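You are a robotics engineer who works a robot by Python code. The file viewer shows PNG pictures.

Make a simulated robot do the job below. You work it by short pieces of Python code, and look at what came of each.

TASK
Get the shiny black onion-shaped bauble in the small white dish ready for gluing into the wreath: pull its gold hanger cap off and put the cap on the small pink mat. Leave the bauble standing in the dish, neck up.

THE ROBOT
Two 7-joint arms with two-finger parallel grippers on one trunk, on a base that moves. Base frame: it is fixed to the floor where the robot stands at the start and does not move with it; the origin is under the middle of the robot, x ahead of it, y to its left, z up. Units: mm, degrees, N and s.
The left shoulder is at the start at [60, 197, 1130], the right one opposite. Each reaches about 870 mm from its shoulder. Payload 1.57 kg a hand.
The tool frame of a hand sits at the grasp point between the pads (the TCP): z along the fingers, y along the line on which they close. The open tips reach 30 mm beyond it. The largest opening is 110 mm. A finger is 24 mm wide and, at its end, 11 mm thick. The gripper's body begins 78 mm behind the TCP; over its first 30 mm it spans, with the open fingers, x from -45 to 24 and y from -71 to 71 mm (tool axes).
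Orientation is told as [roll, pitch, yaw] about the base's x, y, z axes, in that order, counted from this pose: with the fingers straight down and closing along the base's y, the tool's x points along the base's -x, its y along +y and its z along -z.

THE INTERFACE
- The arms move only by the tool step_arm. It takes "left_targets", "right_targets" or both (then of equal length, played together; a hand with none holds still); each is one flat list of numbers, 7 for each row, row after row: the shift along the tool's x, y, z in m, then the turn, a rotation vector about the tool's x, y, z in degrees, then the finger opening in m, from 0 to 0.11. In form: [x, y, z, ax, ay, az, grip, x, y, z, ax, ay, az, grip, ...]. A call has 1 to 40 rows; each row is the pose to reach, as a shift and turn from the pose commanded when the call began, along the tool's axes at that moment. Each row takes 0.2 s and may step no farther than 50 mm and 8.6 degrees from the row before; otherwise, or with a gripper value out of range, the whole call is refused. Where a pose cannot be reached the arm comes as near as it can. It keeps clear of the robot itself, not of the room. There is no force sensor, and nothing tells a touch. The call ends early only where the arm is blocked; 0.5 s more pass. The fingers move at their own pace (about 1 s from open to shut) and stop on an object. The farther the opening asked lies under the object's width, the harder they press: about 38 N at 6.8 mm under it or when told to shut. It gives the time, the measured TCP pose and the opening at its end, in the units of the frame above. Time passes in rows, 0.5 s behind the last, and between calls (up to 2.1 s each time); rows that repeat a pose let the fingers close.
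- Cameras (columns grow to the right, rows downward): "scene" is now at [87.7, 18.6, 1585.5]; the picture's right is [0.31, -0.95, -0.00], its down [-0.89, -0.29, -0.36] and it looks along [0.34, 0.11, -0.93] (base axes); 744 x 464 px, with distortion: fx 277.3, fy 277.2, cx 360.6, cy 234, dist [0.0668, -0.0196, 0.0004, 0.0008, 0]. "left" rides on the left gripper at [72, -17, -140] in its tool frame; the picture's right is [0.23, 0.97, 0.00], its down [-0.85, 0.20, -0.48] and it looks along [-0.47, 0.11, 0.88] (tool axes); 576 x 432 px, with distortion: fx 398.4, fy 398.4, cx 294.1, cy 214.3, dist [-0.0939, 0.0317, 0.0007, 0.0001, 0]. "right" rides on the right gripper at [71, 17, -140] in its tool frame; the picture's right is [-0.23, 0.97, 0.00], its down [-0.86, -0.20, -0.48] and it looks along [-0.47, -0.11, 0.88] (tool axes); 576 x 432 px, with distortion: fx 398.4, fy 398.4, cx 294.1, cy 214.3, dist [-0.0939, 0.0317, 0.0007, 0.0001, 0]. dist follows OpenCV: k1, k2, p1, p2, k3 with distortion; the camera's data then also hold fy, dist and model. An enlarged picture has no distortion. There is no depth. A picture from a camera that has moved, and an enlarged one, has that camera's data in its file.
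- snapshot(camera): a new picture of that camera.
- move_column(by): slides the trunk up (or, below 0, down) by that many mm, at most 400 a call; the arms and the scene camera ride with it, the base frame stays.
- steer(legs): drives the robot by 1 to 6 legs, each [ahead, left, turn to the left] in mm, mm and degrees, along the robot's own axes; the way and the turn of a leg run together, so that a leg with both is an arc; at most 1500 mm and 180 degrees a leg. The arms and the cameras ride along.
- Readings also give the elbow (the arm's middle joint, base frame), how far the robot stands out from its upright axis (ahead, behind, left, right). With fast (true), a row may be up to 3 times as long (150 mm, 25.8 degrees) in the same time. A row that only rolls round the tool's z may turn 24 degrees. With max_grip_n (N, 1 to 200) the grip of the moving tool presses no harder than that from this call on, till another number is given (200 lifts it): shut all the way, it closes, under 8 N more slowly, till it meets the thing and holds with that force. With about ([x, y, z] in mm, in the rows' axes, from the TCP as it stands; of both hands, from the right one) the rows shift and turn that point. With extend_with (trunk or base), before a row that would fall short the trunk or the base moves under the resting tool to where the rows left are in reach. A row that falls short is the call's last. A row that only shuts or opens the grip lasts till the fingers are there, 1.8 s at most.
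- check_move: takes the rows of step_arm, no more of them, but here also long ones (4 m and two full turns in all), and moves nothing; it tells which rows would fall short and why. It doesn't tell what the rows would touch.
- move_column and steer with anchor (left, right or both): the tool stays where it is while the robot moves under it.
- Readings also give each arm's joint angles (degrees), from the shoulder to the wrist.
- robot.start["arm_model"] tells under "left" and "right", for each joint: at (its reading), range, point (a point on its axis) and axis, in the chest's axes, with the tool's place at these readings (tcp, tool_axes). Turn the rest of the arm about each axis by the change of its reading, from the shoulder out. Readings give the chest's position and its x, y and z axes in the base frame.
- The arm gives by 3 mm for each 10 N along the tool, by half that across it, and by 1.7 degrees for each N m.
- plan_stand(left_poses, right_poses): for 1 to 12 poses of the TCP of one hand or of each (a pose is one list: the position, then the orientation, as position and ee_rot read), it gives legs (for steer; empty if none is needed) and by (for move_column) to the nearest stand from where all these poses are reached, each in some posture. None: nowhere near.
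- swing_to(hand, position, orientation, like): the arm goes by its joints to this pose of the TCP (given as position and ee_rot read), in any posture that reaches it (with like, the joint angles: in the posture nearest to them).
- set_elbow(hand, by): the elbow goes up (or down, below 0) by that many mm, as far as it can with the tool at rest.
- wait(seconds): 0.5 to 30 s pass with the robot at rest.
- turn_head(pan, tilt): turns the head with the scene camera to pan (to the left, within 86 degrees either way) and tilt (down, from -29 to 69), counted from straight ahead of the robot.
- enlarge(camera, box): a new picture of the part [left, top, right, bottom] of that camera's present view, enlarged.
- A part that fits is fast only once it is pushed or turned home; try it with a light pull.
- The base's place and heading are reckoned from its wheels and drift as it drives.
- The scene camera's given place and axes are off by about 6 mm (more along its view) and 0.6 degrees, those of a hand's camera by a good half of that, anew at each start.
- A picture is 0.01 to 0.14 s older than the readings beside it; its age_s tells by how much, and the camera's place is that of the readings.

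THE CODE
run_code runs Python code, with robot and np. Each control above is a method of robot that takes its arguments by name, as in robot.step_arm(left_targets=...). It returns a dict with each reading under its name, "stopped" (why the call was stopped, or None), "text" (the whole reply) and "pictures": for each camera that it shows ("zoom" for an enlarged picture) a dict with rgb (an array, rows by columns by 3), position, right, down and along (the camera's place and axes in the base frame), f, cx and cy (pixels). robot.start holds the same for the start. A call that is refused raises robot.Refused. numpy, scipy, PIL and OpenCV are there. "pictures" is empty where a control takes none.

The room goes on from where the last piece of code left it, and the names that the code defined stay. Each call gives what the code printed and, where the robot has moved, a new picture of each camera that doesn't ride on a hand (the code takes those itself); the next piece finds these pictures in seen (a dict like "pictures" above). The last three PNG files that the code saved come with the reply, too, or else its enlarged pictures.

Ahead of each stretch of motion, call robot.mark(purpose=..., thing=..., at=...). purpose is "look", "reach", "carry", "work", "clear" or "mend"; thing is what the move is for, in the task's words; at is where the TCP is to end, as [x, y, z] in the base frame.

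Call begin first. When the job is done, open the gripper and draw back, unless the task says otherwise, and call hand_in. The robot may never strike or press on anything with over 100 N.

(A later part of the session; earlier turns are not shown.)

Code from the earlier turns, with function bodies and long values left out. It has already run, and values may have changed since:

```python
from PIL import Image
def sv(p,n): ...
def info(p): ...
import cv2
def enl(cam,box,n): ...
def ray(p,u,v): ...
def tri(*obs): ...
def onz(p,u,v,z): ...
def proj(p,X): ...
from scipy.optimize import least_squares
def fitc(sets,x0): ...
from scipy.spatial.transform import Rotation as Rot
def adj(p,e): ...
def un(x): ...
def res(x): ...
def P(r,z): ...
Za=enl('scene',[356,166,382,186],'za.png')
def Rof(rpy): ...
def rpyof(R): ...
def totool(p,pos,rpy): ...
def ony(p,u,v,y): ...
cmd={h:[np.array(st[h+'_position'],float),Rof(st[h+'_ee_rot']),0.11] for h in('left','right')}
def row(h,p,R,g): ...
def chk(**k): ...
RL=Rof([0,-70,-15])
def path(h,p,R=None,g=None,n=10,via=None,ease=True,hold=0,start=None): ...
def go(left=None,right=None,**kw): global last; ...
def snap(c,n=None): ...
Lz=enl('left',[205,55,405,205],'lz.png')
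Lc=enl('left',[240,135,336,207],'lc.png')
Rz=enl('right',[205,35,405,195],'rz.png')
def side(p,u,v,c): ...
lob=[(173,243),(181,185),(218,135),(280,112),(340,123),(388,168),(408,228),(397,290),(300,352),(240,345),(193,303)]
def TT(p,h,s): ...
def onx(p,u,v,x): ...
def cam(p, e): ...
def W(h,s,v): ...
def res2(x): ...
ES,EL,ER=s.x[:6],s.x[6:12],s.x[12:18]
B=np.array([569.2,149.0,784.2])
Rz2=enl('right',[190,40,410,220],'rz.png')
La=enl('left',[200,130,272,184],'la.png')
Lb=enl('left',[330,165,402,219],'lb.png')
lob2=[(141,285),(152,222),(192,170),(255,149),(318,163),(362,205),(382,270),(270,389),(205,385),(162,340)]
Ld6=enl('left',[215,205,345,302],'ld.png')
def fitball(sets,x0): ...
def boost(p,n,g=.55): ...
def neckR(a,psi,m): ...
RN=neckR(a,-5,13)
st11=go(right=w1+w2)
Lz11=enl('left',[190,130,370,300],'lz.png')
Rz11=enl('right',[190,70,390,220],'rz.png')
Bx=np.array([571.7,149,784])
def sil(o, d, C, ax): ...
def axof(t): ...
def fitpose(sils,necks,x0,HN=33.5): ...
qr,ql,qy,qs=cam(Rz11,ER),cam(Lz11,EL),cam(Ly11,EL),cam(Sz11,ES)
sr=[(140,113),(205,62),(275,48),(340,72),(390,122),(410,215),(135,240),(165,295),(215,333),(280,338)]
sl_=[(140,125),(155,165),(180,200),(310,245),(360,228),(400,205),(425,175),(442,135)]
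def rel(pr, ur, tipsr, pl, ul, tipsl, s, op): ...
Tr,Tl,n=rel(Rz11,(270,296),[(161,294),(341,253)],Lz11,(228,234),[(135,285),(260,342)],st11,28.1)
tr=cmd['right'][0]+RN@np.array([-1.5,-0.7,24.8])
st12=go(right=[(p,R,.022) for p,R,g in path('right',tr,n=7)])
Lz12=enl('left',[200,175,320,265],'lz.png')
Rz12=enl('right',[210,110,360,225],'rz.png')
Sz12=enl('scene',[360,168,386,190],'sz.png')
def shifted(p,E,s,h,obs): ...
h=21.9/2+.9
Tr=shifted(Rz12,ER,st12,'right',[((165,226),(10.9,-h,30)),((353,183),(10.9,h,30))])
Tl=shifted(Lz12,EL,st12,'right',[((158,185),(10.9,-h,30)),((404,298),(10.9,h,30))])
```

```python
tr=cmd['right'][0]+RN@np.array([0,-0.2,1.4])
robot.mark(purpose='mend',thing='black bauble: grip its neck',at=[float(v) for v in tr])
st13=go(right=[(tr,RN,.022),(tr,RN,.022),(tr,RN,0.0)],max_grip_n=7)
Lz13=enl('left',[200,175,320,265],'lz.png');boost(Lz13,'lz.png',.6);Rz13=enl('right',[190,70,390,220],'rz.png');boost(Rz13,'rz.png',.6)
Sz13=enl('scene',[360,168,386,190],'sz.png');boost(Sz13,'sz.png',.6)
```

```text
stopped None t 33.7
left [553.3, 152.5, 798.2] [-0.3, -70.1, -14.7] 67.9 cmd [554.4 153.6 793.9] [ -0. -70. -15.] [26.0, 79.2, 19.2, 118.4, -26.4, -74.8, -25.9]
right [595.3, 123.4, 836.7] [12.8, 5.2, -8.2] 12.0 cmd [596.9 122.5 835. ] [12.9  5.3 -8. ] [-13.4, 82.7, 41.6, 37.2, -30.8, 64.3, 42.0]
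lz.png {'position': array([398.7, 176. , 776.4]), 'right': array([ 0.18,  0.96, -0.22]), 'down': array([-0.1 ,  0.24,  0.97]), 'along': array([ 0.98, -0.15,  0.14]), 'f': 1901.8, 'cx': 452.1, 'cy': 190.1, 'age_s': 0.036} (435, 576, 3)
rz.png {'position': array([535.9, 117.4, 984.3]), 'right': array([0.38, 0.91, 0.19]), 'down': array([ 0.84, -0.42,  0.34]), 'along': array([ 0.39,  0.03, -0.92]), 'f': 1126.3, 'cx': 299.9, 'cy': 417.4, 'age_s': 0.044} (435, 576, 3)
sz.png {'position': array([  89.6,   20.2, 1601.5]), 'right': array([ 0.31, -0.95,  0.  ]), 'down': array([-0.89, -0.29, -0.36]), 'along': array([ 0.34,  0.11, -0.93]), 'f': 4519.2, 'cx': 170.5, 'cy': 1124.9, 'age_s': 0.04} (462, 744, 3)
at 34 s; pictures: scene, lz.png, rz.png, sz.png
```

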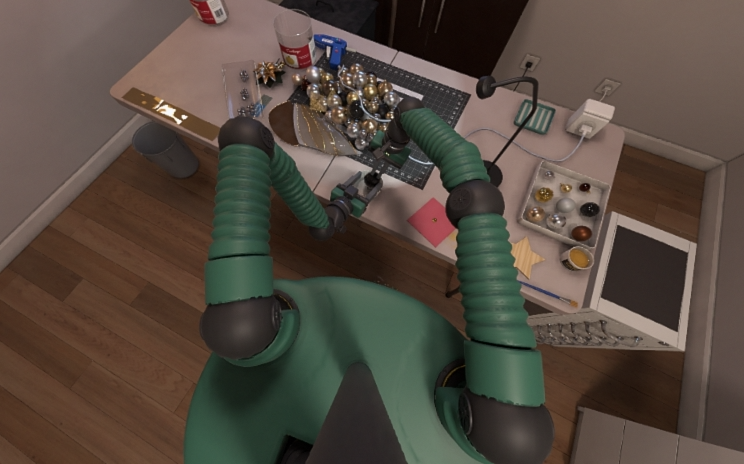

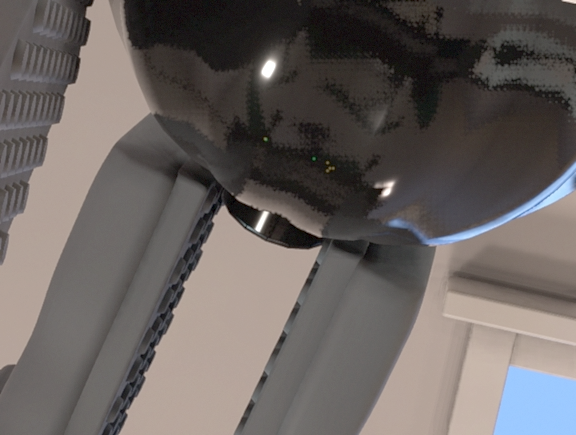

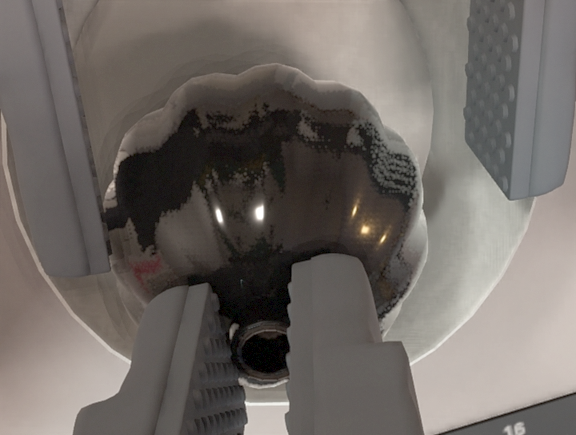

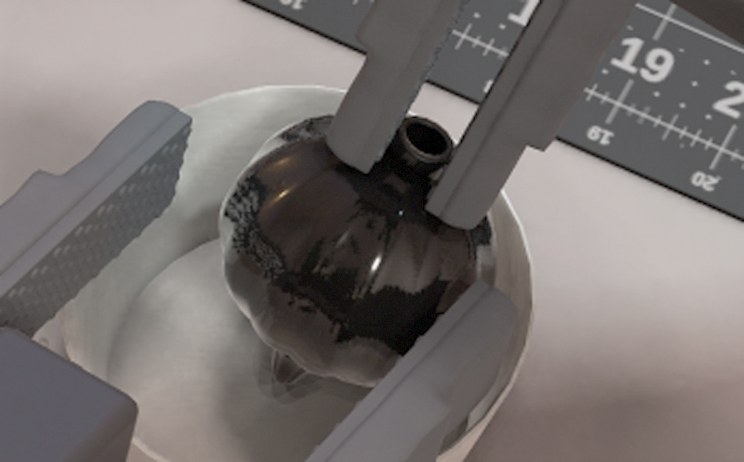

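```python
a0=axof([18.2,-16.6]);N0=np.array([594.8,129.8,811.5]);F0=N0-75.5*a0;F1=np.array([571,148.6,743.8]);print(F0)
rv=np.cross(a0,[0,0,1]);rv=rv/np.linalg.norm(rv)*np.arccos(a0[2])
p0,R0_,_=cmd['right'];off=np.array(st13['right_position'])-p0;wr=[]
n=14
for i in range(1,n+1):
    t=i/n;s=t*t*(3-2*t);Q=Rot.from_rotvec(rv*s).as_matrix()
    F=F0+(F1-F0)*s+np.array([0,0,1.5*min(1,t*5)*(1-s)])
    wr.append((F+Q@(p0+off-F0)-off,Q@R0_,0.0))
wl=[(p,R,.068) for p,R,g in path('left',cmd['left'][0]+[0,0,-1.2],n=n)]
print(wr[-1][0],rpyof(wr[-1][1]))
robot.mark(purpose='mend',thing='black bauble: stand it upright in the dish',at=[float(v) for v in wr[-1][0]])
st14=go(left=wl,right=wr)
Lz14=enl('left',[190,130,390,280],'lz.png');boost(Lz14,'lz.png',.7);Rz14=enl('right',[190,70,390,220],'rz.png');boost(Rz14,'rz.png',.6)
Sz14=enl('scene',[356,168,382,190],'sz.png');boost(Sz14,'sz.png',.6)
```

```text
[572.11 150.37 742.49]
[565.21 148.47 842.55] [ -0.7  -14.51  -6.91]
stopped None t 36.9
left [553.2, 152.9, 798.1] [-0.4, -70.3, -14.5] 68.0 cmd [554.4 153.6 792.7] [ -0. -70. -15.] [26.1, 79.0, 19.2, 118.5, -26.5, -74.8, -25.9]
right [565.0, 149.4, 843.6] [-1.0, -14.4, -6.8] 12.0 cmd [565.2 148.5 842.5] [ -0.7 -14.5  -6.9] [-25.6, 68.7, 26.6, 61.3, -47.2, 51.1, 71.1]
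lz.png {'position': array([397.6, 176.6, 776.3]), 'right': array([ 0.17,  0.96, -0.22]), 'down': array([-0.1 ,  0.24,  0.97]), 'along': array([ 0.98, -0.15,  0.14]), 'f': 1135.6, 'cx': 299.9, 'cy': 244.6, 'age_s': 0.037} (435, 576, 3)
rz.png {'position': array([463.6, 180.8, 962. ]), 'right': array([0.34, 0.94, 0.04]), 'down': array([ 0.68, -0.28,  0.68]), 'along': array([ 0.65, -0.2 , -0.73]), 'f': 1126.3, 'cx': 299.9, 'cy': 417.4, 'age_s': 0.046} (435, 576, 3)
sz.png {'position': array([  89. ,   20.5, 1600. ]), 'right': array([ 0.31, -0.95,  0.  ]), 'down': array([-0.89, -0.29, -0.36]), 'along': array([ 0.34,  0.11, -0.93]), 'f': 4519.2, 'cx': 235.3, 'cy': 1124.9, 'age_s': 0.041} (462, 744, 3)
at 37 s; pictures: scene, lz.png, rz.png, sz.png
```

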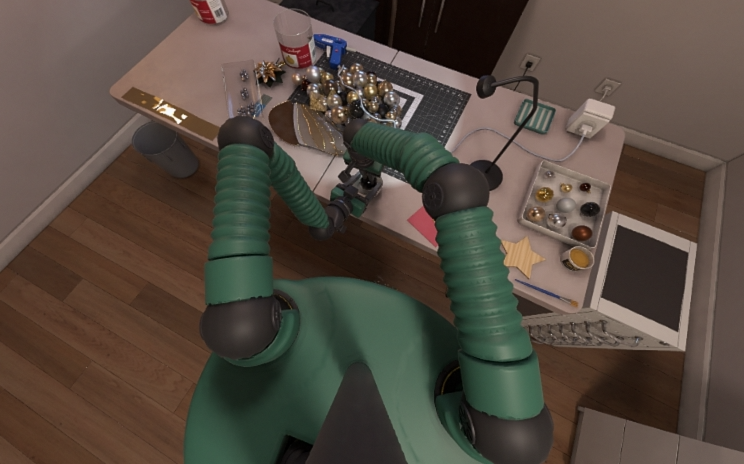

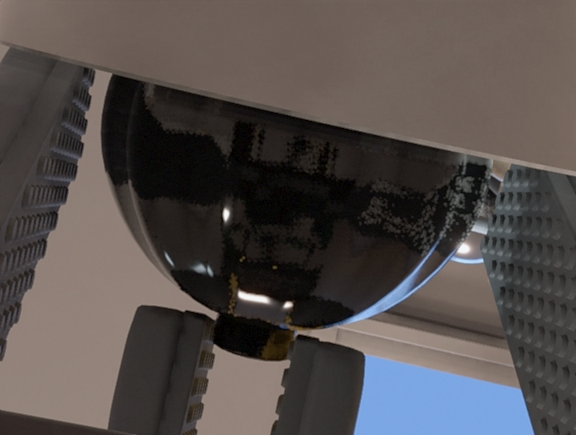

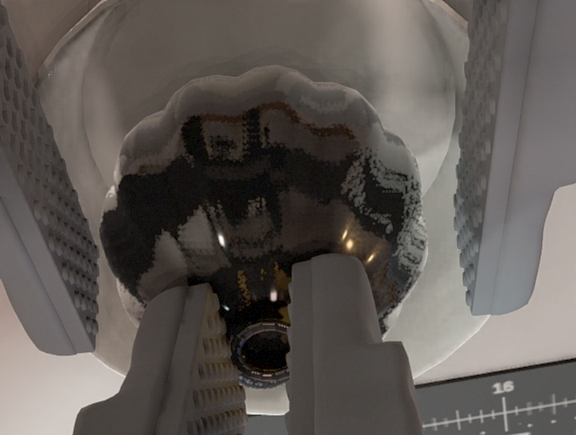

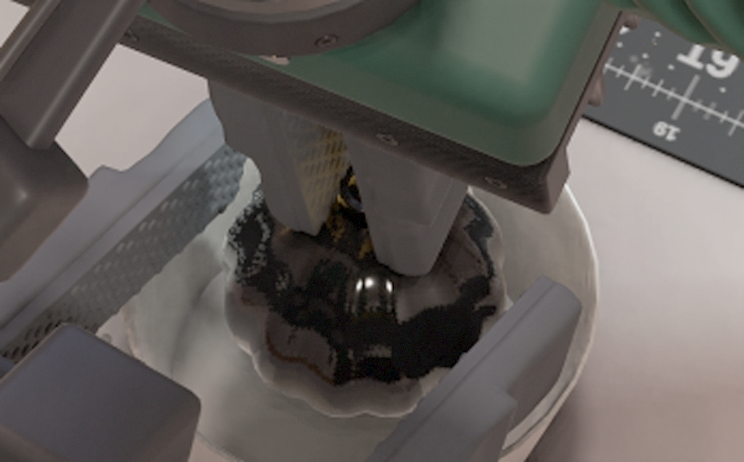

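```python
La14=enl('left',[200,130,272,184],'la.png');boost(La14,'la.png',.7)
Lb14=enl('left',[320,165,392,219],'lb.png');boost(Lb14,'lb.png',.7)
Ld14=enl('left',[240,215,320,275],'ld.png');boost(Ld14,'ld.png',.7)
```

```text
la.png {'position': array([397.6, 176.6, 776.3]), 'right': array([ 0.17,  0.96, -0.22]), 'down': array([-0.1 ,  0.24,  0.97]), 'along': array([ 0.98, -0.15,  0.14]), 'f': 3147.5, 'cx': 750.4, 'cy': 673.7, 'age_s': 0.037} (435, 576, 3)
lb.png {'position': array([397.6, 176.6, 776.3]), 'right': array([ 0.17,  0.96, -0.22]), 'down': array([-0.1 ,  0.24,  0.97]), 'along': array([ 0.98, -0.15,  0.14]), 'f': 3158.9, 'cx': -205.8, 'cy': 395.7, 'age_s': 0.037} (435, 576, 3)
ld.png {'position': array([397.6, 176.6, 776.3]), 'right': array([ 0.17,  0.96, -0.22]), 'down': array([-0.1 ,  0.24,  0.97]), 'along': array([ 0.98, -0.15,  0.14]), 'f': 2858.9, 'cx': 389.7, 'cy': -3.5, 'age_s': 0.037} (435, 576, 3)
at 37 s; pictures: la.png, lb.png, ld.png
```

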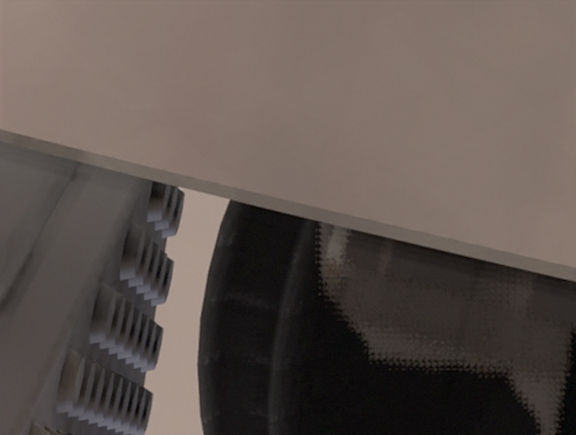

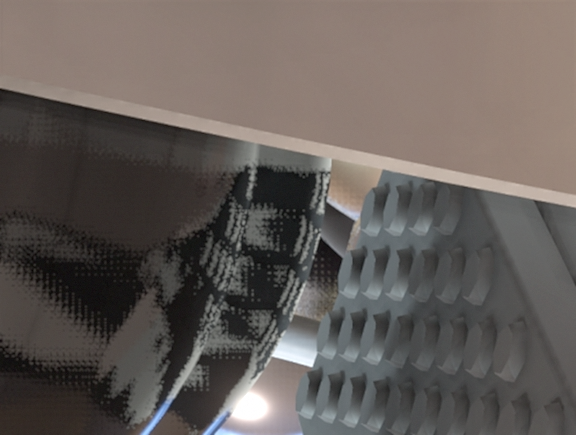

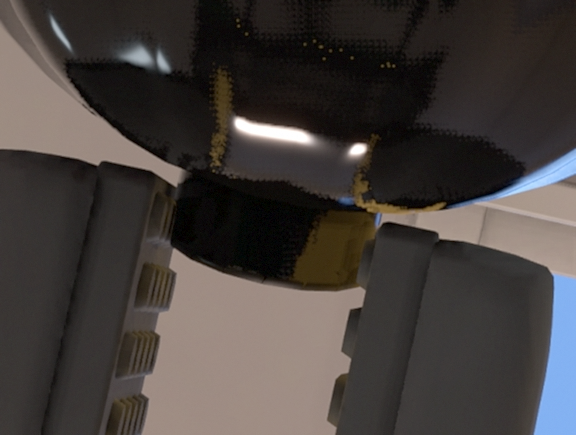

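```python
qa,qb,qd=cam(La14,EL),cam(Lb14,EL),cam(Ld14,EL)
print([side(qa,*u,B) for u in[(230,200),(211,260),(201,320),(199,380),(204,430)]])
print([side(qb,*u,B) for u in[(331,160),(324,215),(308,270),(285,325),(260,370)]])
print('neck',[side(qd,*u,B) for u in[(187,170),(172,243),(382,213),(365,285)]])
print('pad ref',side(qa,184,200,B),side(qb,361,215,B),' earlier',side(cam(La,EL),186,200,B),side(cam(Lb,EL),280,215,B))
print('rim',[side(cam(Lz14,EL),*u,B) for u in[(2,43),(574,174)]])
qr=cam(Rz14,ER);ql=cam(Lz14,EL)
sr=[(103,215),(125,135),(195,78),(275,65),(345,86),(400,143),(427,225),(412,288),(122,290)]
sl_=[(103,110),(104,160),(120,215),(150,265),(190,303),(340,326),(400,293),(450,245),(480,200)]
C,ax=fitpose([(qr,sr),(ql,sl_)],[(qr,(268,350)),(qd,(268,262))],np.array([571,148,785,0,0.]))
```

```text
[(-31.8, 781.3), (-32.2, 784.8), (-32.1, 788.1), (-31.6, 791.4), (-30.7, 794.0)]
[(27.7, 781.3), (28.1, 784.3), (28.0, 787.5), (27.5, 790.7), (26.7, 793.5)]
neck [(-8.1, 814.0), (-8.0, 818.8), (4.4, 814.0), (4.3, 818.7)]
pad ref (-34.3, 781.9) (30.1, 783.9)  earlier (-33.5, 782.4) (30.4, 784.5)
rim [(-49.1, 780.5), (40.3, 780.6)]
centre [570.75 147.16 785.12] tilt xy [-0.11  0.43] total 0.4 neck top [570.69 147.41 818.62] foot [570.83 146.84 743.13] 
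 [-4.  -0.9  0.2  0.9  1.2 -0.2  0.5 -0.4 -5.7  0.4  0.9  1.5  1.7  1.5 -0.7 -2.1 -3.  -2.5  1.6 -0.7  1.5  0.2 -1.5 -1.8]
at 37 s; pictures: none, as the robot has not moved
```

```python
def show(p,n,box,k=2,g=.55,pts=None):
    a=((np.asarray(p['rgb'])/255.)**g*255).astype(np.uint8)[box[1]:box[3],box[0]:box[2]]
    a=cv2.resize(a,None,fx=k,fy=k,interpolation=cv2.INTER_CUBIC)
    if pts is not None:
        for u,v in pts:cv2.circle(a,(int(round(((u-box[0]+.5)*k-.5)*4)),int(round(((v-box[1]+.5)*k-.5)*4))),4,(0,255,0),-1,cv2.LINE_AA,2)
    Image.fromarray(a).save(n)
show(Za,'a.png',(190,130,520,455),3,.7)
Ry14=enl('right',[218,85,348,210],'b.png');show(Ry14,'b.png',(50,0,526,435),2)
```

```text
b.png {'position': array([463.6, 180.8, 962. ]), 'right': array([0.34, 0.94, 0.04]), 'down': array([ 0.68, -0.28,  0.68]), 'along': array([ 0.65, -0.2 , -0.73]), 'f': 1367.4, 'cx': 326.7, 'cy': 449.8, 'age_s': 0.046} (435, 576, 3)
at 37 s; pictures: a.png, b.png
```

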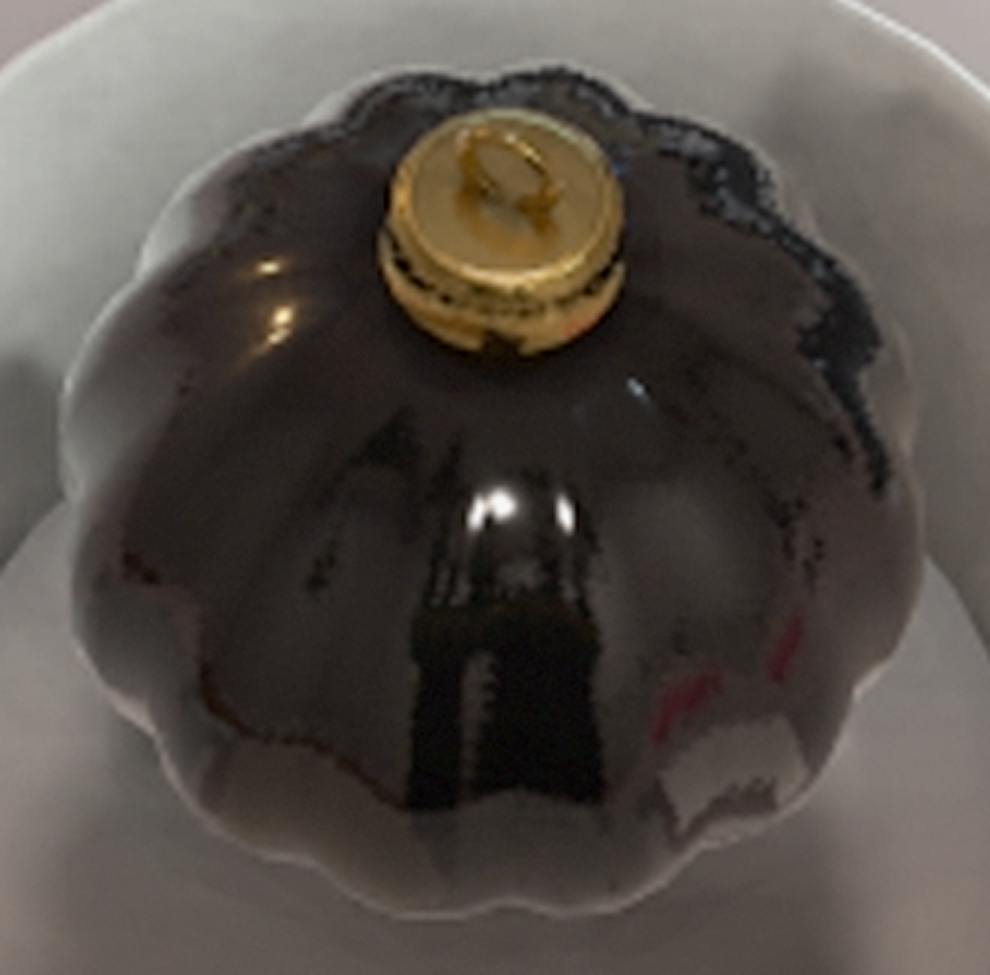

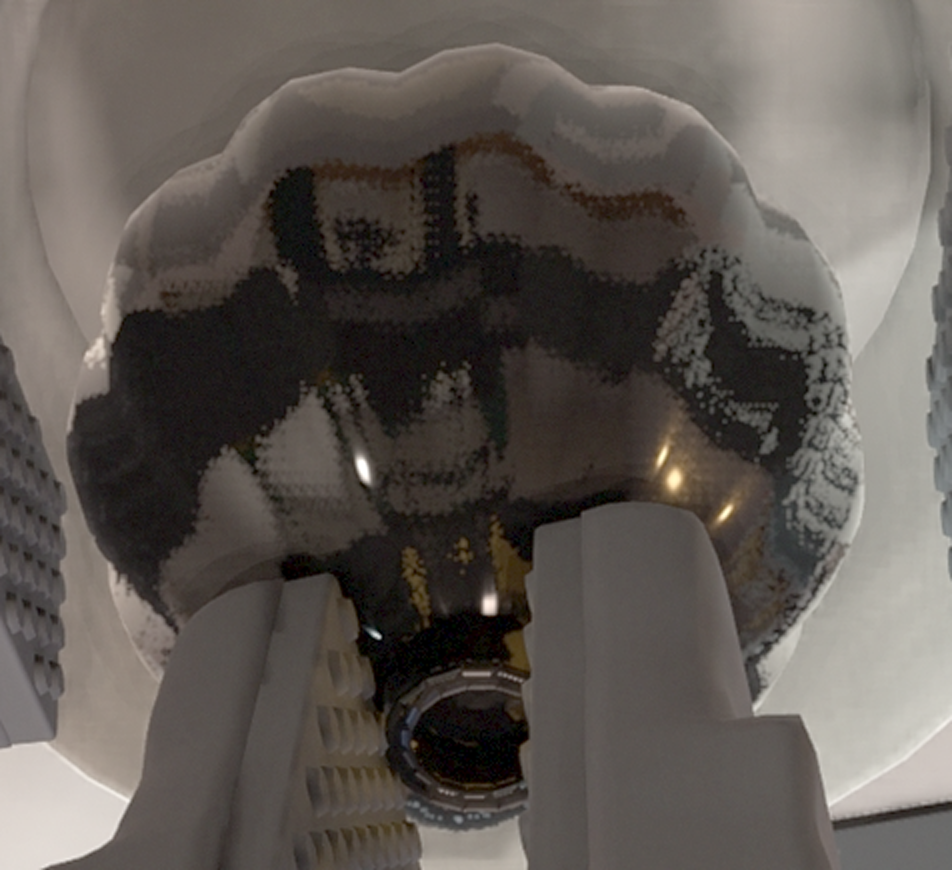

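```python
qd=cam(Ld6,EL);print([side(qd,*u,Bx) for u in[(213,204),(356,235),(229,183),(351,207)]])
def fit1(p,pts,neck,HN,x0,zfix):
    S=[ray(p,*u) for u in pts];o1,d1=ray(p,*neck)
    def f(x):
        C=x[:3];ax=axof(x[3:5]);return np.array([sil(o,d,C,ax)/.5 for o,d in S]+list(np.cross(C+HN*ax-o1,d1)/.1)+[(C[2]-zfix)/.5])
    s=least_squares(f,x0,method='lm',jac=lambda x:np.array([(f(x+e)-f(x-e))/.2 for e in np.eye(5)*.1]).T);print(s.x,(s.fun*.5).round(1));return s.x
cv=lambda pts,k,o:[((u+.5)/k-.5+o[0],(v+.5)/k-.5+o[1]) for u,v in pts]
pa=cv([(405,68),(560,64),(735,130),(922,560),(800,805),(595,913),(415,917),(205,825),(73,590),(60,410),(195,170)],3,(190,130))
fit1(cam(Za,ES),pa,cv([(507,199)],3,(190,130))[0],33.5+2.5,np.array([571,149,783.5,0,0]),783.5)
pb=cv([(497,43),(325,73),(135,215),(69,450),(665,95),(825,265),(863,470),(462,830)],2,(50,0))
fit1(cam(Ry14,ER),pb,cv([(470,738)],2,(50,0))[0],33.5,np.array([571,149,785,0,0]),785.2)
print('only near+far');fit1(cam(Za,ES),[pa[i] for i in(0,1,5,6,3,9)],cv([(507,199)],3,(190,130))[0],36,np.array([571,149,783.5,0,0]),783.5)
fit1(cam(Ry14,ER),[pb[i] for i in(0,7,7,1,3,6)],cv([(470,738)],2,(50,0))[0],33.5,np.array([571,149,785,0,0]),785.2)
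print('top views');fit1(cam(Rz,ER),lob,(293,281),36,np.array([571,149,783.5,0,0]),783.5);fit1(cam(Rz2,ER),lob2,(255,329),36,np.array([571,149,783.5,0,0]),783.5)
```

```text
[(-8.4, 819.7), (6.6, 819.6), (-7.3, 817.2), (5.5, 816.9)]
[569.62 149.69 783.53   0.25   0.13] [ 0.1  0.   0.1 -0.6  0.2  0.3  0.2  0.4 -0.7 -0.1  0.3  0.  -0.   0.   0. ]
[570.85 148.17 784.84   0.56  -1.13] [ 0.2 -0.3 -0.3 -0.6  0.1 -0.4 -0.6 -0.4  0.   0.   0.  -0.4]
only near+far
[569.46 149.87 783.52   0.53  -0.14] [ 0.1  0.2  0.2  0.1 -0.4 -0.3 -0.  -0.  -0.   0. ]
[570.66 148.33 784.89   0.82  -1.38] [ 0.1 -0.2 -0.2 -0.4 -0.6 -0.7  0.   0.   0.  -0.3]
top views
[569.27 149.15 782.97  -0.33  -0.27] [-0.8 -0.3  0.2 -0.1 -0.4 -1.  -0.7  0.1 -0.8 -0.1 -0.6  0.  -0.   0.  -0.5]
[572.39 149.52 783.19  -1.85  -0.47] [-0.5 -0.8  0.1  0.1  0.1 -0.4 -0.6 -1.2  1.1 -0.4 -0.  -0.   0.  -0.3]
at 37 s; pictures: none, as the robot has not moved
```

```python
yl=RL[:,1]
pr_,Rr_,_=cmd['right'];tr=pr_+1.2*yl
pl_=cmd['left'][0]+[0,0,1.2]
robot.mark(purpose='mend',thing='small white dish: free it from the left fingers',at=[553,152.5,798.5])
st15=go(left=[(pl_,RL,.068),(pl_,RL,.068),(pl_,RL,.068),(pl_,RL,.0644)],right=[(tr,Rr_,0.0)]*4)
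La15=enl('left',[200,130,272,184],'la.png');boost(La15,'la.png',.7)
Lz15=enl('left',[170,90,430,305],'lz.png');Rz15=enl('right',[190,70,390,220],'rz.png');boost(Rz15,'rz.png',.6)
```

```text
stopped None t 38.1
left [553.8, 153.7, 797.8] [-0.5, -69.9, -14.3] 64.7 cmd [554.4 153.6 793.9] [ -0. -70. -15.] [26.1, 78.8, 19.2, 118.7, -26.3, -74.6, -25.9]
right [562.4, 150.2, 842.7] [-1.0, -14.4, -6.8] 12.0 cmd [565.5 149.6 842.5] [ -0.7 -14.5  -6.9] [-25.8, 68.8, 26.6, 61.0, -47.2, 51.2, 71.1]
la.png {'position': array([398.9, 178.4, 777.3]), 'right': array([ 0.17,  0.96, -0.22]), 'down': array([-0.1 ,  0.24,  0.97]), 'along': array([ 0.98, -0.15,  0.14]), 'f': 3147.5, 'cx': 750.4, 'cy': 673.7, 'age_s': 0.038} (435, 576, 3)
lz.png {'position': array([398.9, 178.4, 777.3]), 'right': array([ 0.17,  0.96, -0.22]), 'down': array([-0.1 ,  0.24,  0.97]), 'along': array([ 0.98, -0.15,  0.14]), 'f': 792.1, 'cx': 275.7, 'cy': 252.1, 'age_s': 0.038} (435, 576, 3)
rz.png {'position': array([462.3, 182.1, 961.9]), 'right': array([0.34, 0.94, 0.04]), 'down': array([ 0.68, -0.27,  0.68]), 'along': array([ 0.65, -0.21, -0.73]), 'f': 1126.3, 'cx': 299.9, 'cy': 417.4, 'age_s': 0.046} (435, 576, 3)
at 38 s; pictures: scene, la.png, lz.png, rz.png
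```

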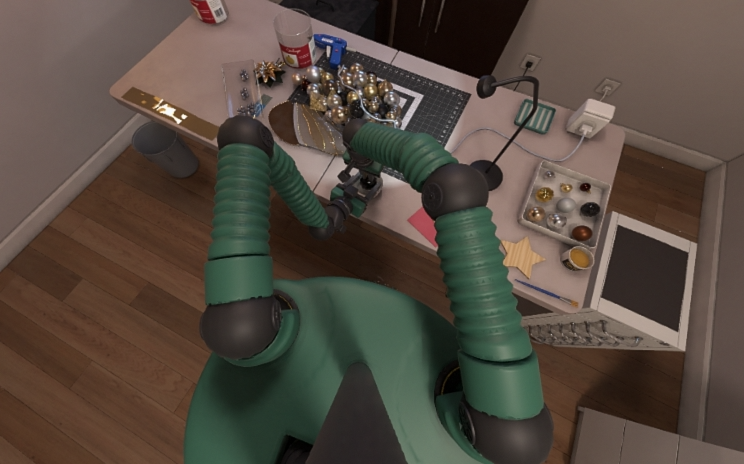

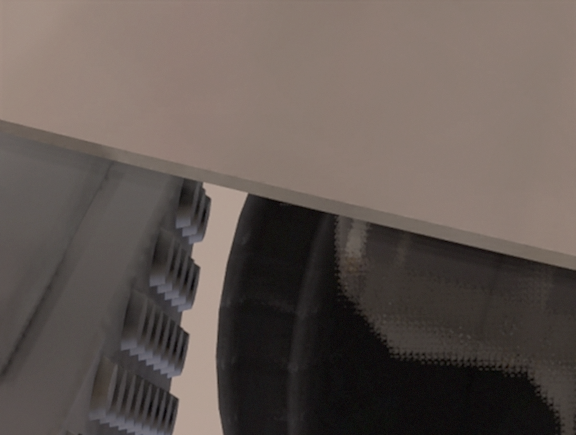

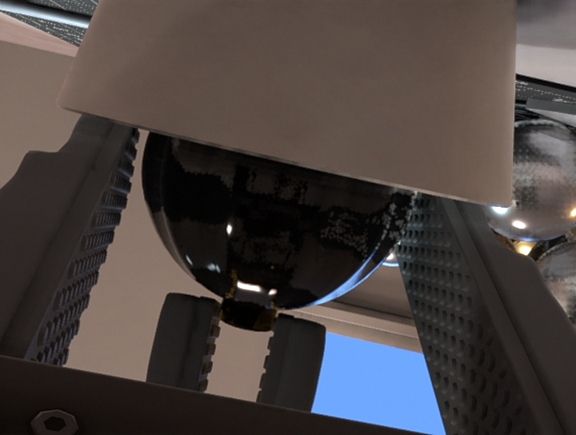

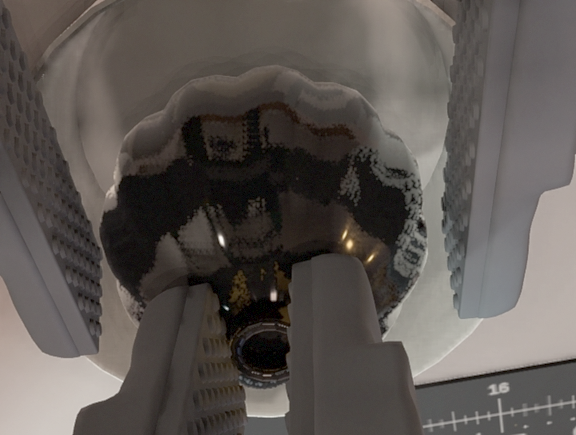

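```python
tl=cmd['left'][0]+[0,0,13]
robot.mark(purpose='clear',thing='small white dish: lift the left fingers out',at=[553,152.5,811])
st16=go(left=path('left',tl,n=6))
Lz16=enl('left',[170,40,440,290],'lz.png');Rz16=enl('right',[190,70,390,220],'rz.png');boost(Rz16,'rz.png',.6)
```

```text
stopped None t 39.6
left [552.6, 153.2, 809.7] [-0.5, -70.0, -14.3] 64.7 cmd [554.4 153.6 806.9] [ -0. -70. -15.] [26.3, 76.6, 19.8, 120.7, -25.6, -74.4, -26.0]
right [562.4, 150.2, 842.7] [-1.0, -14.4, -6.8] 12.0 cmd [565.5 149.6 842.5] [ -0.7 -14.5  -6.9] [-25.8, 68.8, 26.6, 61.0, -47.2, 51.2, 71.1]
lz.png {'position': array([398.8, 176. , 789.6]), 'right': array([ 0.17,  0.96, -0.22]), 'down': array([-0.1 ,  0.23,  0.97]), 'along': array([ 0.98, -0.15,  0.14]), 'f': 676.0, 'cx': 268.5, 'cy': 304.7, 'age_s': 0.038} (435, 576, 3)
rz.png {'position': array([462.3, 182.1, 961.9]), 'right': array([0.34, 0.94, 0.04]), 'down': array([ 0.68, -0.27,  0.68]), 'along': array([ 0.65, -0.21, -0.73]), 'f': 1126.3, 'cx': 299.9, 'cy': 417.4, 'age_s': 0.047} (435, 576, 3)
at 40 s; pictures: scene, lz.png, rz.png
```

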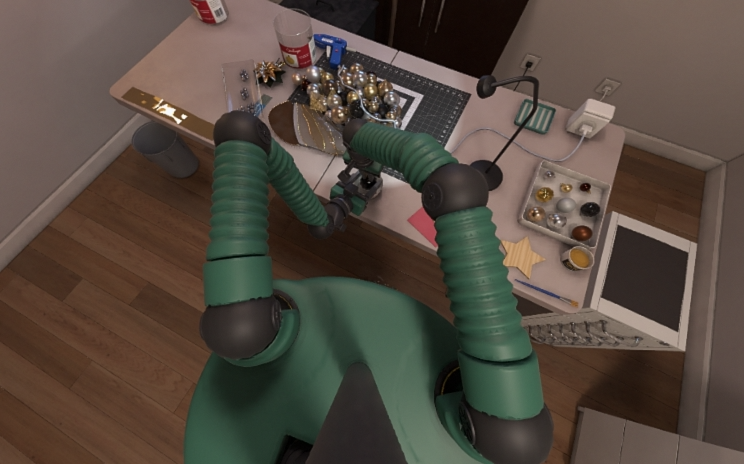

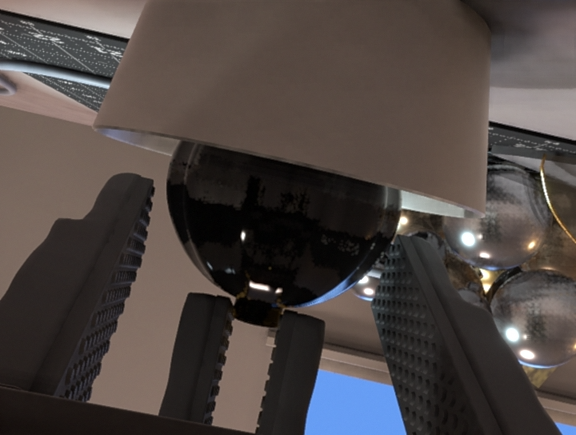

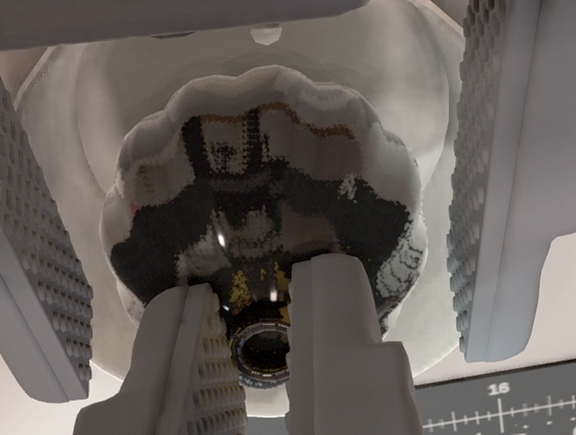

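```python
tl=np.array([501.9,165.9,818.])
robot.mark(purpose='clear',thing='black bauble: left hand away from the dish',at=[501,165.5,821])
st17=go(left=[(p,R,.078) for p,R,g in path('left',tl,n=9)])
Lz17=enl('left',[205,55,405,205],'lz.png');Lc17=enl('left',[240,135,336,207],'lc.png');boost(Lc17,'lc.png',.7);Ry17=enl('right',[218,85,348,210],'b.png');show(Ry17,'b.png',(50,0,526,435),2)
```

```text
stopped None t 41.8
left [501.3, 165.8, 820.0] [-0.7, -70.1, -14.1] 78.0 cmd [501.9 165.9 818. ] [ -0. -70. -15.] [29.1, 75.5, 16.5, 130.5, -29.2, -82.2, -27.9]
right [562.5, 150.2, 842.7] [-1.0, -14.4, -6.8] 12.0 cmd [565.5 149.6 842.5] [ -0.7 -14.5  -6.9] [-25.8, 68.8, 26.6, 61.0, -47.1, 51.2, 71.1]
lz.png {'position': array([345.4, 189.4, 801.5]), 'right': array([ 0.17,  0.96, -0.22]), 'down': array([-0.1 ,  0.24,  0.97]), 'along': array([ 0.98, -0.15,  0.14]), 'f': 1123.4, 'cx': 256.1, 'cy': 460.3, 'age_s': 0.039} (435, 576, 3)
lc.png {'position': array([345.4, 189.4, 801.5]), 'right': array([ 0.17,  0.96, -0.22]), 'down': array([-0.1 ,  0.24,  0.97]), 'along': array([ 0.98, -0.15,  0.14]), 'f': 2378.5, 'cx': 324.8, 'cy': 477.3, 'age_s': 0.039} (435, 576, 3)
b.png {'position': array([462.4, 182.1, 961.8]), 'right': array([0.34, 0.94, 0.04]), 'down': array([ 0.68, -0.27,  0.68]), 'along': array([ 0.65, -0.21, -0.73]), 'f': 1367.4, 'cx': 326.7, 'cy': 449.8, 'age_s': 0.048} (435, 576, 3)
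at 42 s; pictures: scene, lz.png, lc.png, b.png
```

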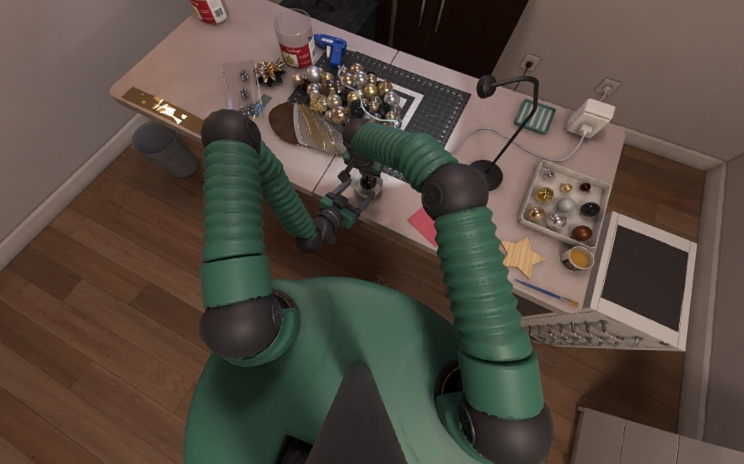

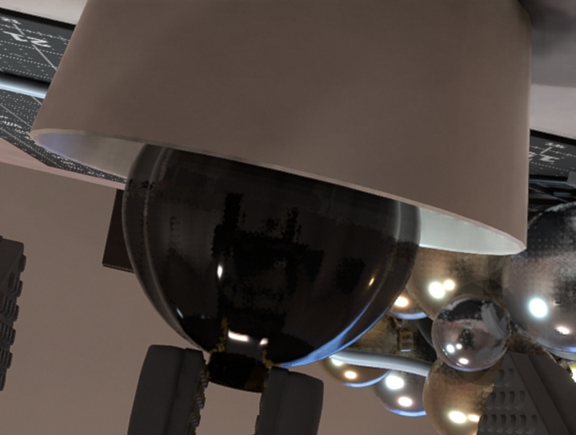

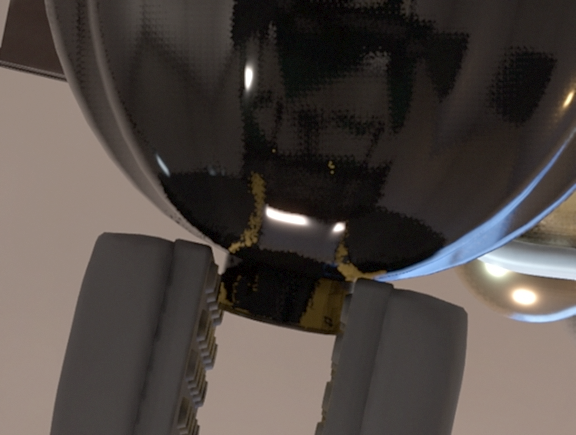

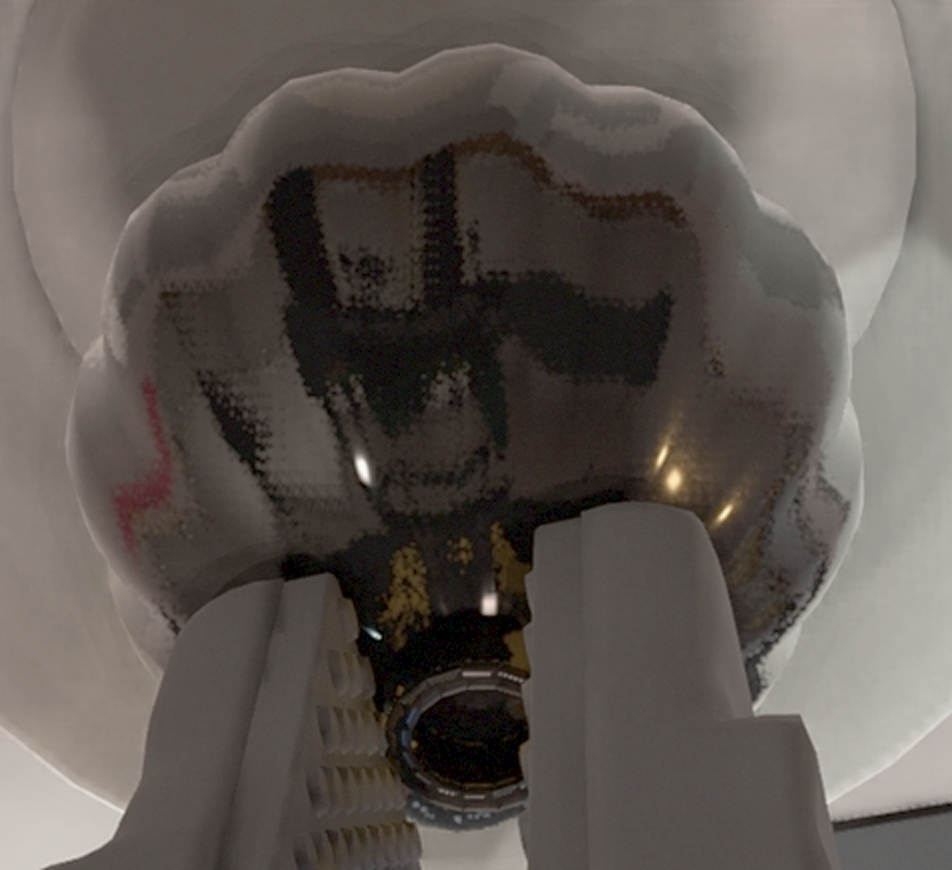

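```python
def rep(Lz_,Lc_,rimends,body,neck,cd,cb):
    q,qc=cam(Lz_,EL),cam(Lc_,EL)
    r=np.array([side(q,*u,cd) for u in rimends]);b=np.array([side(q,*u,cb) for u in body]);n=np.array([side(qc,*u,cb) for u in neck])
    print('rim',r.tolist(),'body',b.tolist(),'neck',n.tolist(),'\n neckbase-rim',n[:2,1].mean()-r[:,1].mean(),'lat',n[:2,0].mean()-b[:,0].mean(),'rim slope',np.degrees((r[1,1]-r[0,1])/(r[1,0]-r[0,0])))
c1=np.array([569.2,149,784]);rep(Lz,Lc,[(29,120),(533,231)],[(127,172),(424,228)],[(237,212),(367,240)],c1,c1)
rep(Lz17,Lc17,[(30,135),(526,248)],[(123,195),(417,252)],[(228,253),(358,281),(219,307),(345,335)],np.array([572.7,148.5,784]),np.array([570.5,148.5,784]))
pb=cv([(497,43),(325,73),(132,213),(67,450),(665,95),(828,265),(863,470),(462,830)],2,(50,0))
fit1(cam(Ry17,ER),pb,cv([(474,738)],2,(50,0))[0],33.5,np.array([571,149,785,0,0]),785.2)
```

```text
rim [[-50.9, 779.6], [51.1, 778.8]] body [[-30.1, 785.1], [29.8, 782.9]] neck [[-6.4, 812.7], [6.3, 812.6]] 
 neckbase-rim 33.450000000000045 lat 0.10000000000000009 rim slope -0.44937866284774286
rim [[-51.5, 778.8], [50.8, 778.3]] body [[-30.3, 786.3], [29.6, 784.1]] neck [[-6.5, 813.3], [6.3, 813.2], [-6.2, 818.6], [6.2, 818.5]] 
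 neckbase-rim 34.700000000000045 lat 0.24999999999999956 rim slope -0.280038023035593
[569.73 148.83 784.89   0.62  -0.52] [ 0.2 -0.3 -0.1 -0.5  0.  -0.2 -0.6 -0.4  0.  -0.   0.  -0.3]
at 42 s; pictures: none, as the robot has not moved
```

```python
tr=cmd['right'][0]+[0,0,-1.2]
robot.mark(purpose='mend',thing='black bauble: set it down upright in the dish',at=[563,150,841.5])
st18=go(right=path('right',tr,n=3))
Lz18=enl('left',[205,55,405,205],'lz.png');Lc18=enl('left',[240,135,336,207],'lc.png');boost(Lc18,'lc.png',.7);Ry18=enl('right',[218,85,348,210],'b.png');show(Ry18,'b.png',(50,0,526,435),2)
def shift(a,b,box,m=30):
    A=cv2.cvtColor(np.asarray(a['rgb']).astype(np.uint8),cv2.COLOR_RGB2GRAY).astype(np.float32);Bm=cv2.cvtColor(np.asarray(b['rgb']).astype(np.uint8),cv2.COLOR_RGB2GRAY).astype(np.float32)
    x0,y0,x1,y1=box;r=cv2.matchTemplate(Bm[max(y0-m,0):y1+m,max(x0-m,0):x1+m],A[y0:y1,x0:x1],cv2.TM_CCOEFF_NORMED);_,v,_,(x,y)=cv2.minMaxLoc(r);return x-min(m,x0),y-min(m,y0),round(v,3)
print('neck',shift(Lc17,Lc18,(150,210,400,360)),'body',shift(Lc17,Lc18,(70,100,170,220)),'rim',shift(Lz17,Lz18,(430,200,540,262),15),'px per mm',2378.5/229)
```

```text
stopped None t 42.7
left [501.4, 165.7, 820.0] [-0.7, -70.1, -14.2] 78.0 cmd [501.9 165.9 818. ] [ -0. -70. -15.] [29.1, 75.5, 16.5, 130.4, -29.3, -82.2, -27.9]
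right [563.9, 149.2, 843.0] [-1.0, -14.4, -6.8] 12.0 cmd [565.5 149.6 841.3] [ -0.7 -14.5  -6.9] [-25.8, 68.9, 26.6, 60.9, -47.1, 51.2, 71.0]
lz.png {'position': array([345.6, 189.3, 801.4]), 'right': array([ 0.17,  0.96, -0.22]), 'down': array([-0.1 ,  0.24,  0.97]), 'along': array([ 0.98, -0.15,  0.14]), 'f': 1123.4, 'cx': 256.1, 'cy': 460.3, 'age_s': 0.04} (435, 576, 3)
lc.png {'position': array([345.6, 189.3, 801.4]), 'right': array([ 0.17,  0.96, -0.22]), 'down': array([-0.1 ,  0.24,  0.97]), 'along': array([ 0.98, -0.15,  0.14]), 'f': 2378.5, 'cx': 324.8, 'cy': 477.3, 'age_s': 0.04} (435, 576, 3)
b.png {'position': array([463.6, 181.9, 961.3]), 'right': array([0.34, 0.94, 0.04]), 'down': array([ 0.68, -0.28,  0.68]), 'along': array([ 0.65, -0.2 , -0.73]), 'f': 1367.4, 'cx': 326.7, 'cy': 449.8, 'age_s': 0.048} (435, 576, 3)
neck (1, -8, 0.994) body (2, -7, 0.999) rim (1, 0, 0.996) px per mm 10.38646288209607
at 43 s; pictures: scene, lz.png, lc.png, b.png
```

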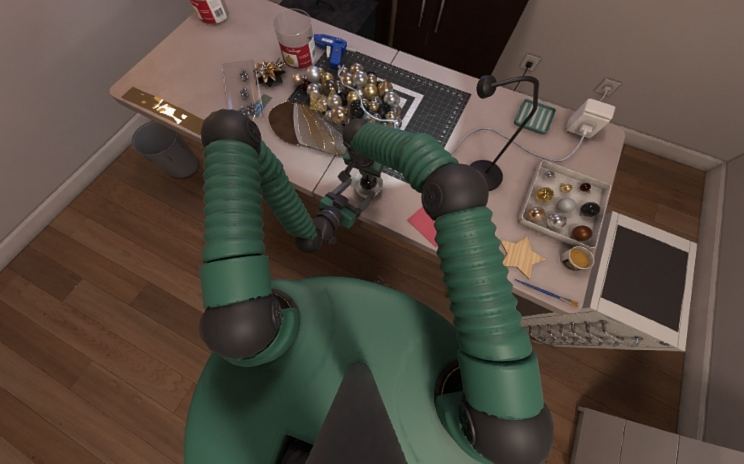

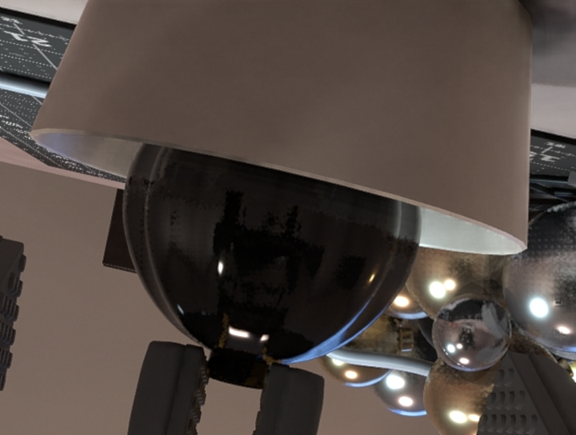

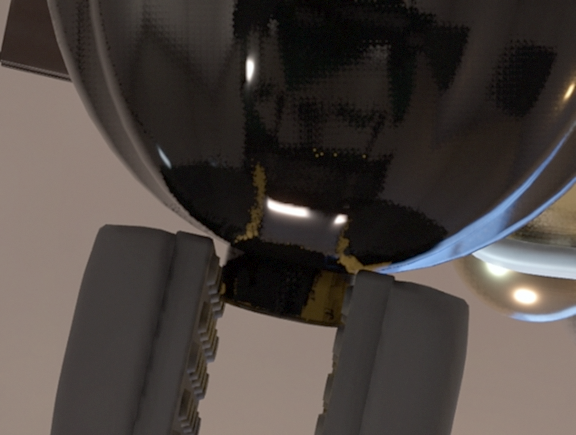

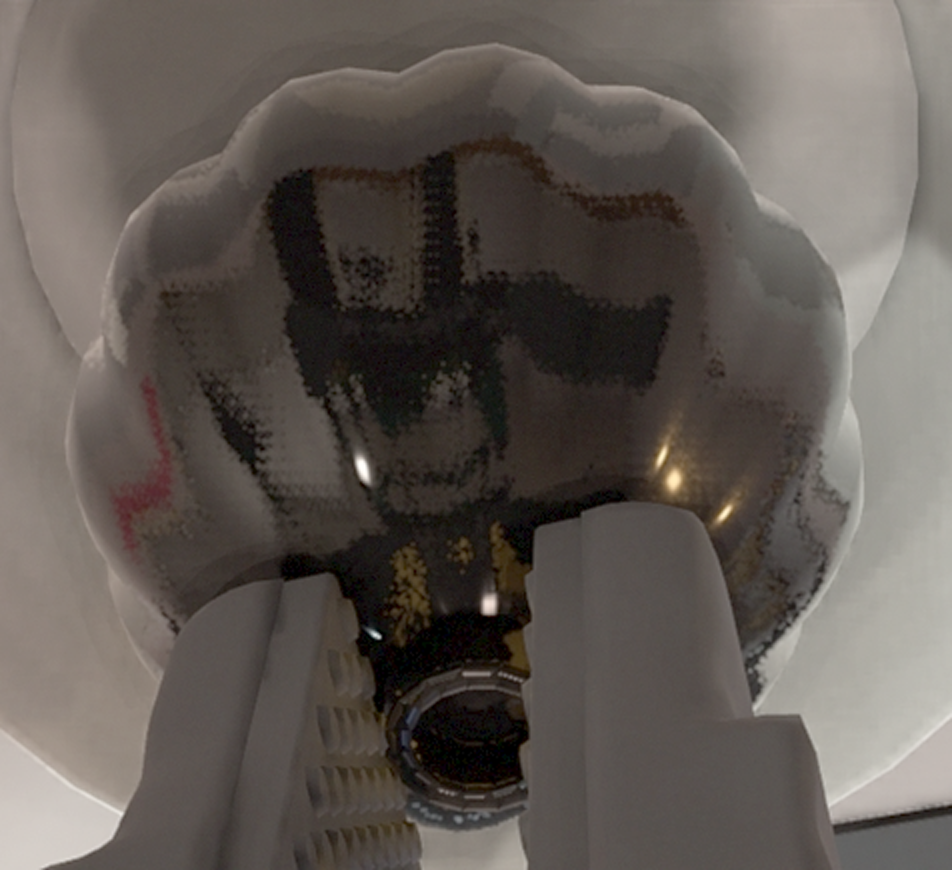

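```python
p,R,g=cmd['right']
robot.mark(purpose='clear',thing='black bauble: let go of its neck',at=[563.9,149.2,843.0])
st19=go(right=[(p,R,.022)])
Lz19=enl('left',[205,55,405,205],'lz.png');Lc19=enl('left',[240,135,336,207],'lc.png');boost(Lc19,'lc.png',.7);Ry19=enl('right',[218,85,348,210],'b.png');show(Ry19,'b.png',(50,0,526,435),2)
print('body',shift(Lc18,Lc19,(70,100,170,220)),'in right',shift(Ry18,Ry19,(130,10,420,110)))
```

```text
stopped None t 43.4
left [501.4, 165.7, 820.0] [-0.7, -70.1, -14.2] 78.0 cmd [501.9 165.9 818. ] [ -0. -70. -15.] [29.1, 75.5, 16.5, 130.4, -29.3, -82.2, -27.9]
right [563.7, 149.4, 842.6] [-1.0, -14.6, -6.9] 21.8 cmd [565.5 149.6 841.3] [ -0.7 -14.5  -6.9] [-25.8, 69.0, 26.6, 60.7, -47.1, 51.3, 70.9]
lz.png {'position': array([345.6, 189.3, 801.4]), 'right': array([ 0.17,  0.96, -0.22]), 'down': array([-0.1 ,  0.24,  0.97]), 'along': array([ 0.98, -0.15,  0.14]), 'f': 1123.4, 'cx': 256.1, 'cy': 460.3, 'age_s': 0.04} (435, 576, 3)
lc.png {'position': array([345.6, 189.3, 801.4]), 'right': array([ 0.17,  0.96, -0.22]), 'down': array([-0.1 ,  0.24,  0.97]), 'along': array([ 0.98, -0.15,  0.14]), 'f': 2378.5, 'cx': 324.8, 'cy': 477.3, 'age_s': 0.04} (435, 576, 3)
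b.png {'position': array([463.5, 182.2, 961.1]), 'right': array([0.34, 0.94, 0.04]), 'down': array([ 0.68, -0.27,  0.68]), 'along': array([ 0.65, -0.2 , -0.73]), 'f': 1367.4, 'cx': 326.7, 'cy': 449.8, 'age_s': 0.049} (435, 576, 3)
body (-4, -9, 0.949) in right (-2, -7, 0.983)
at 44 s; pictures: scene, lz.png, lc.png, b.png
```

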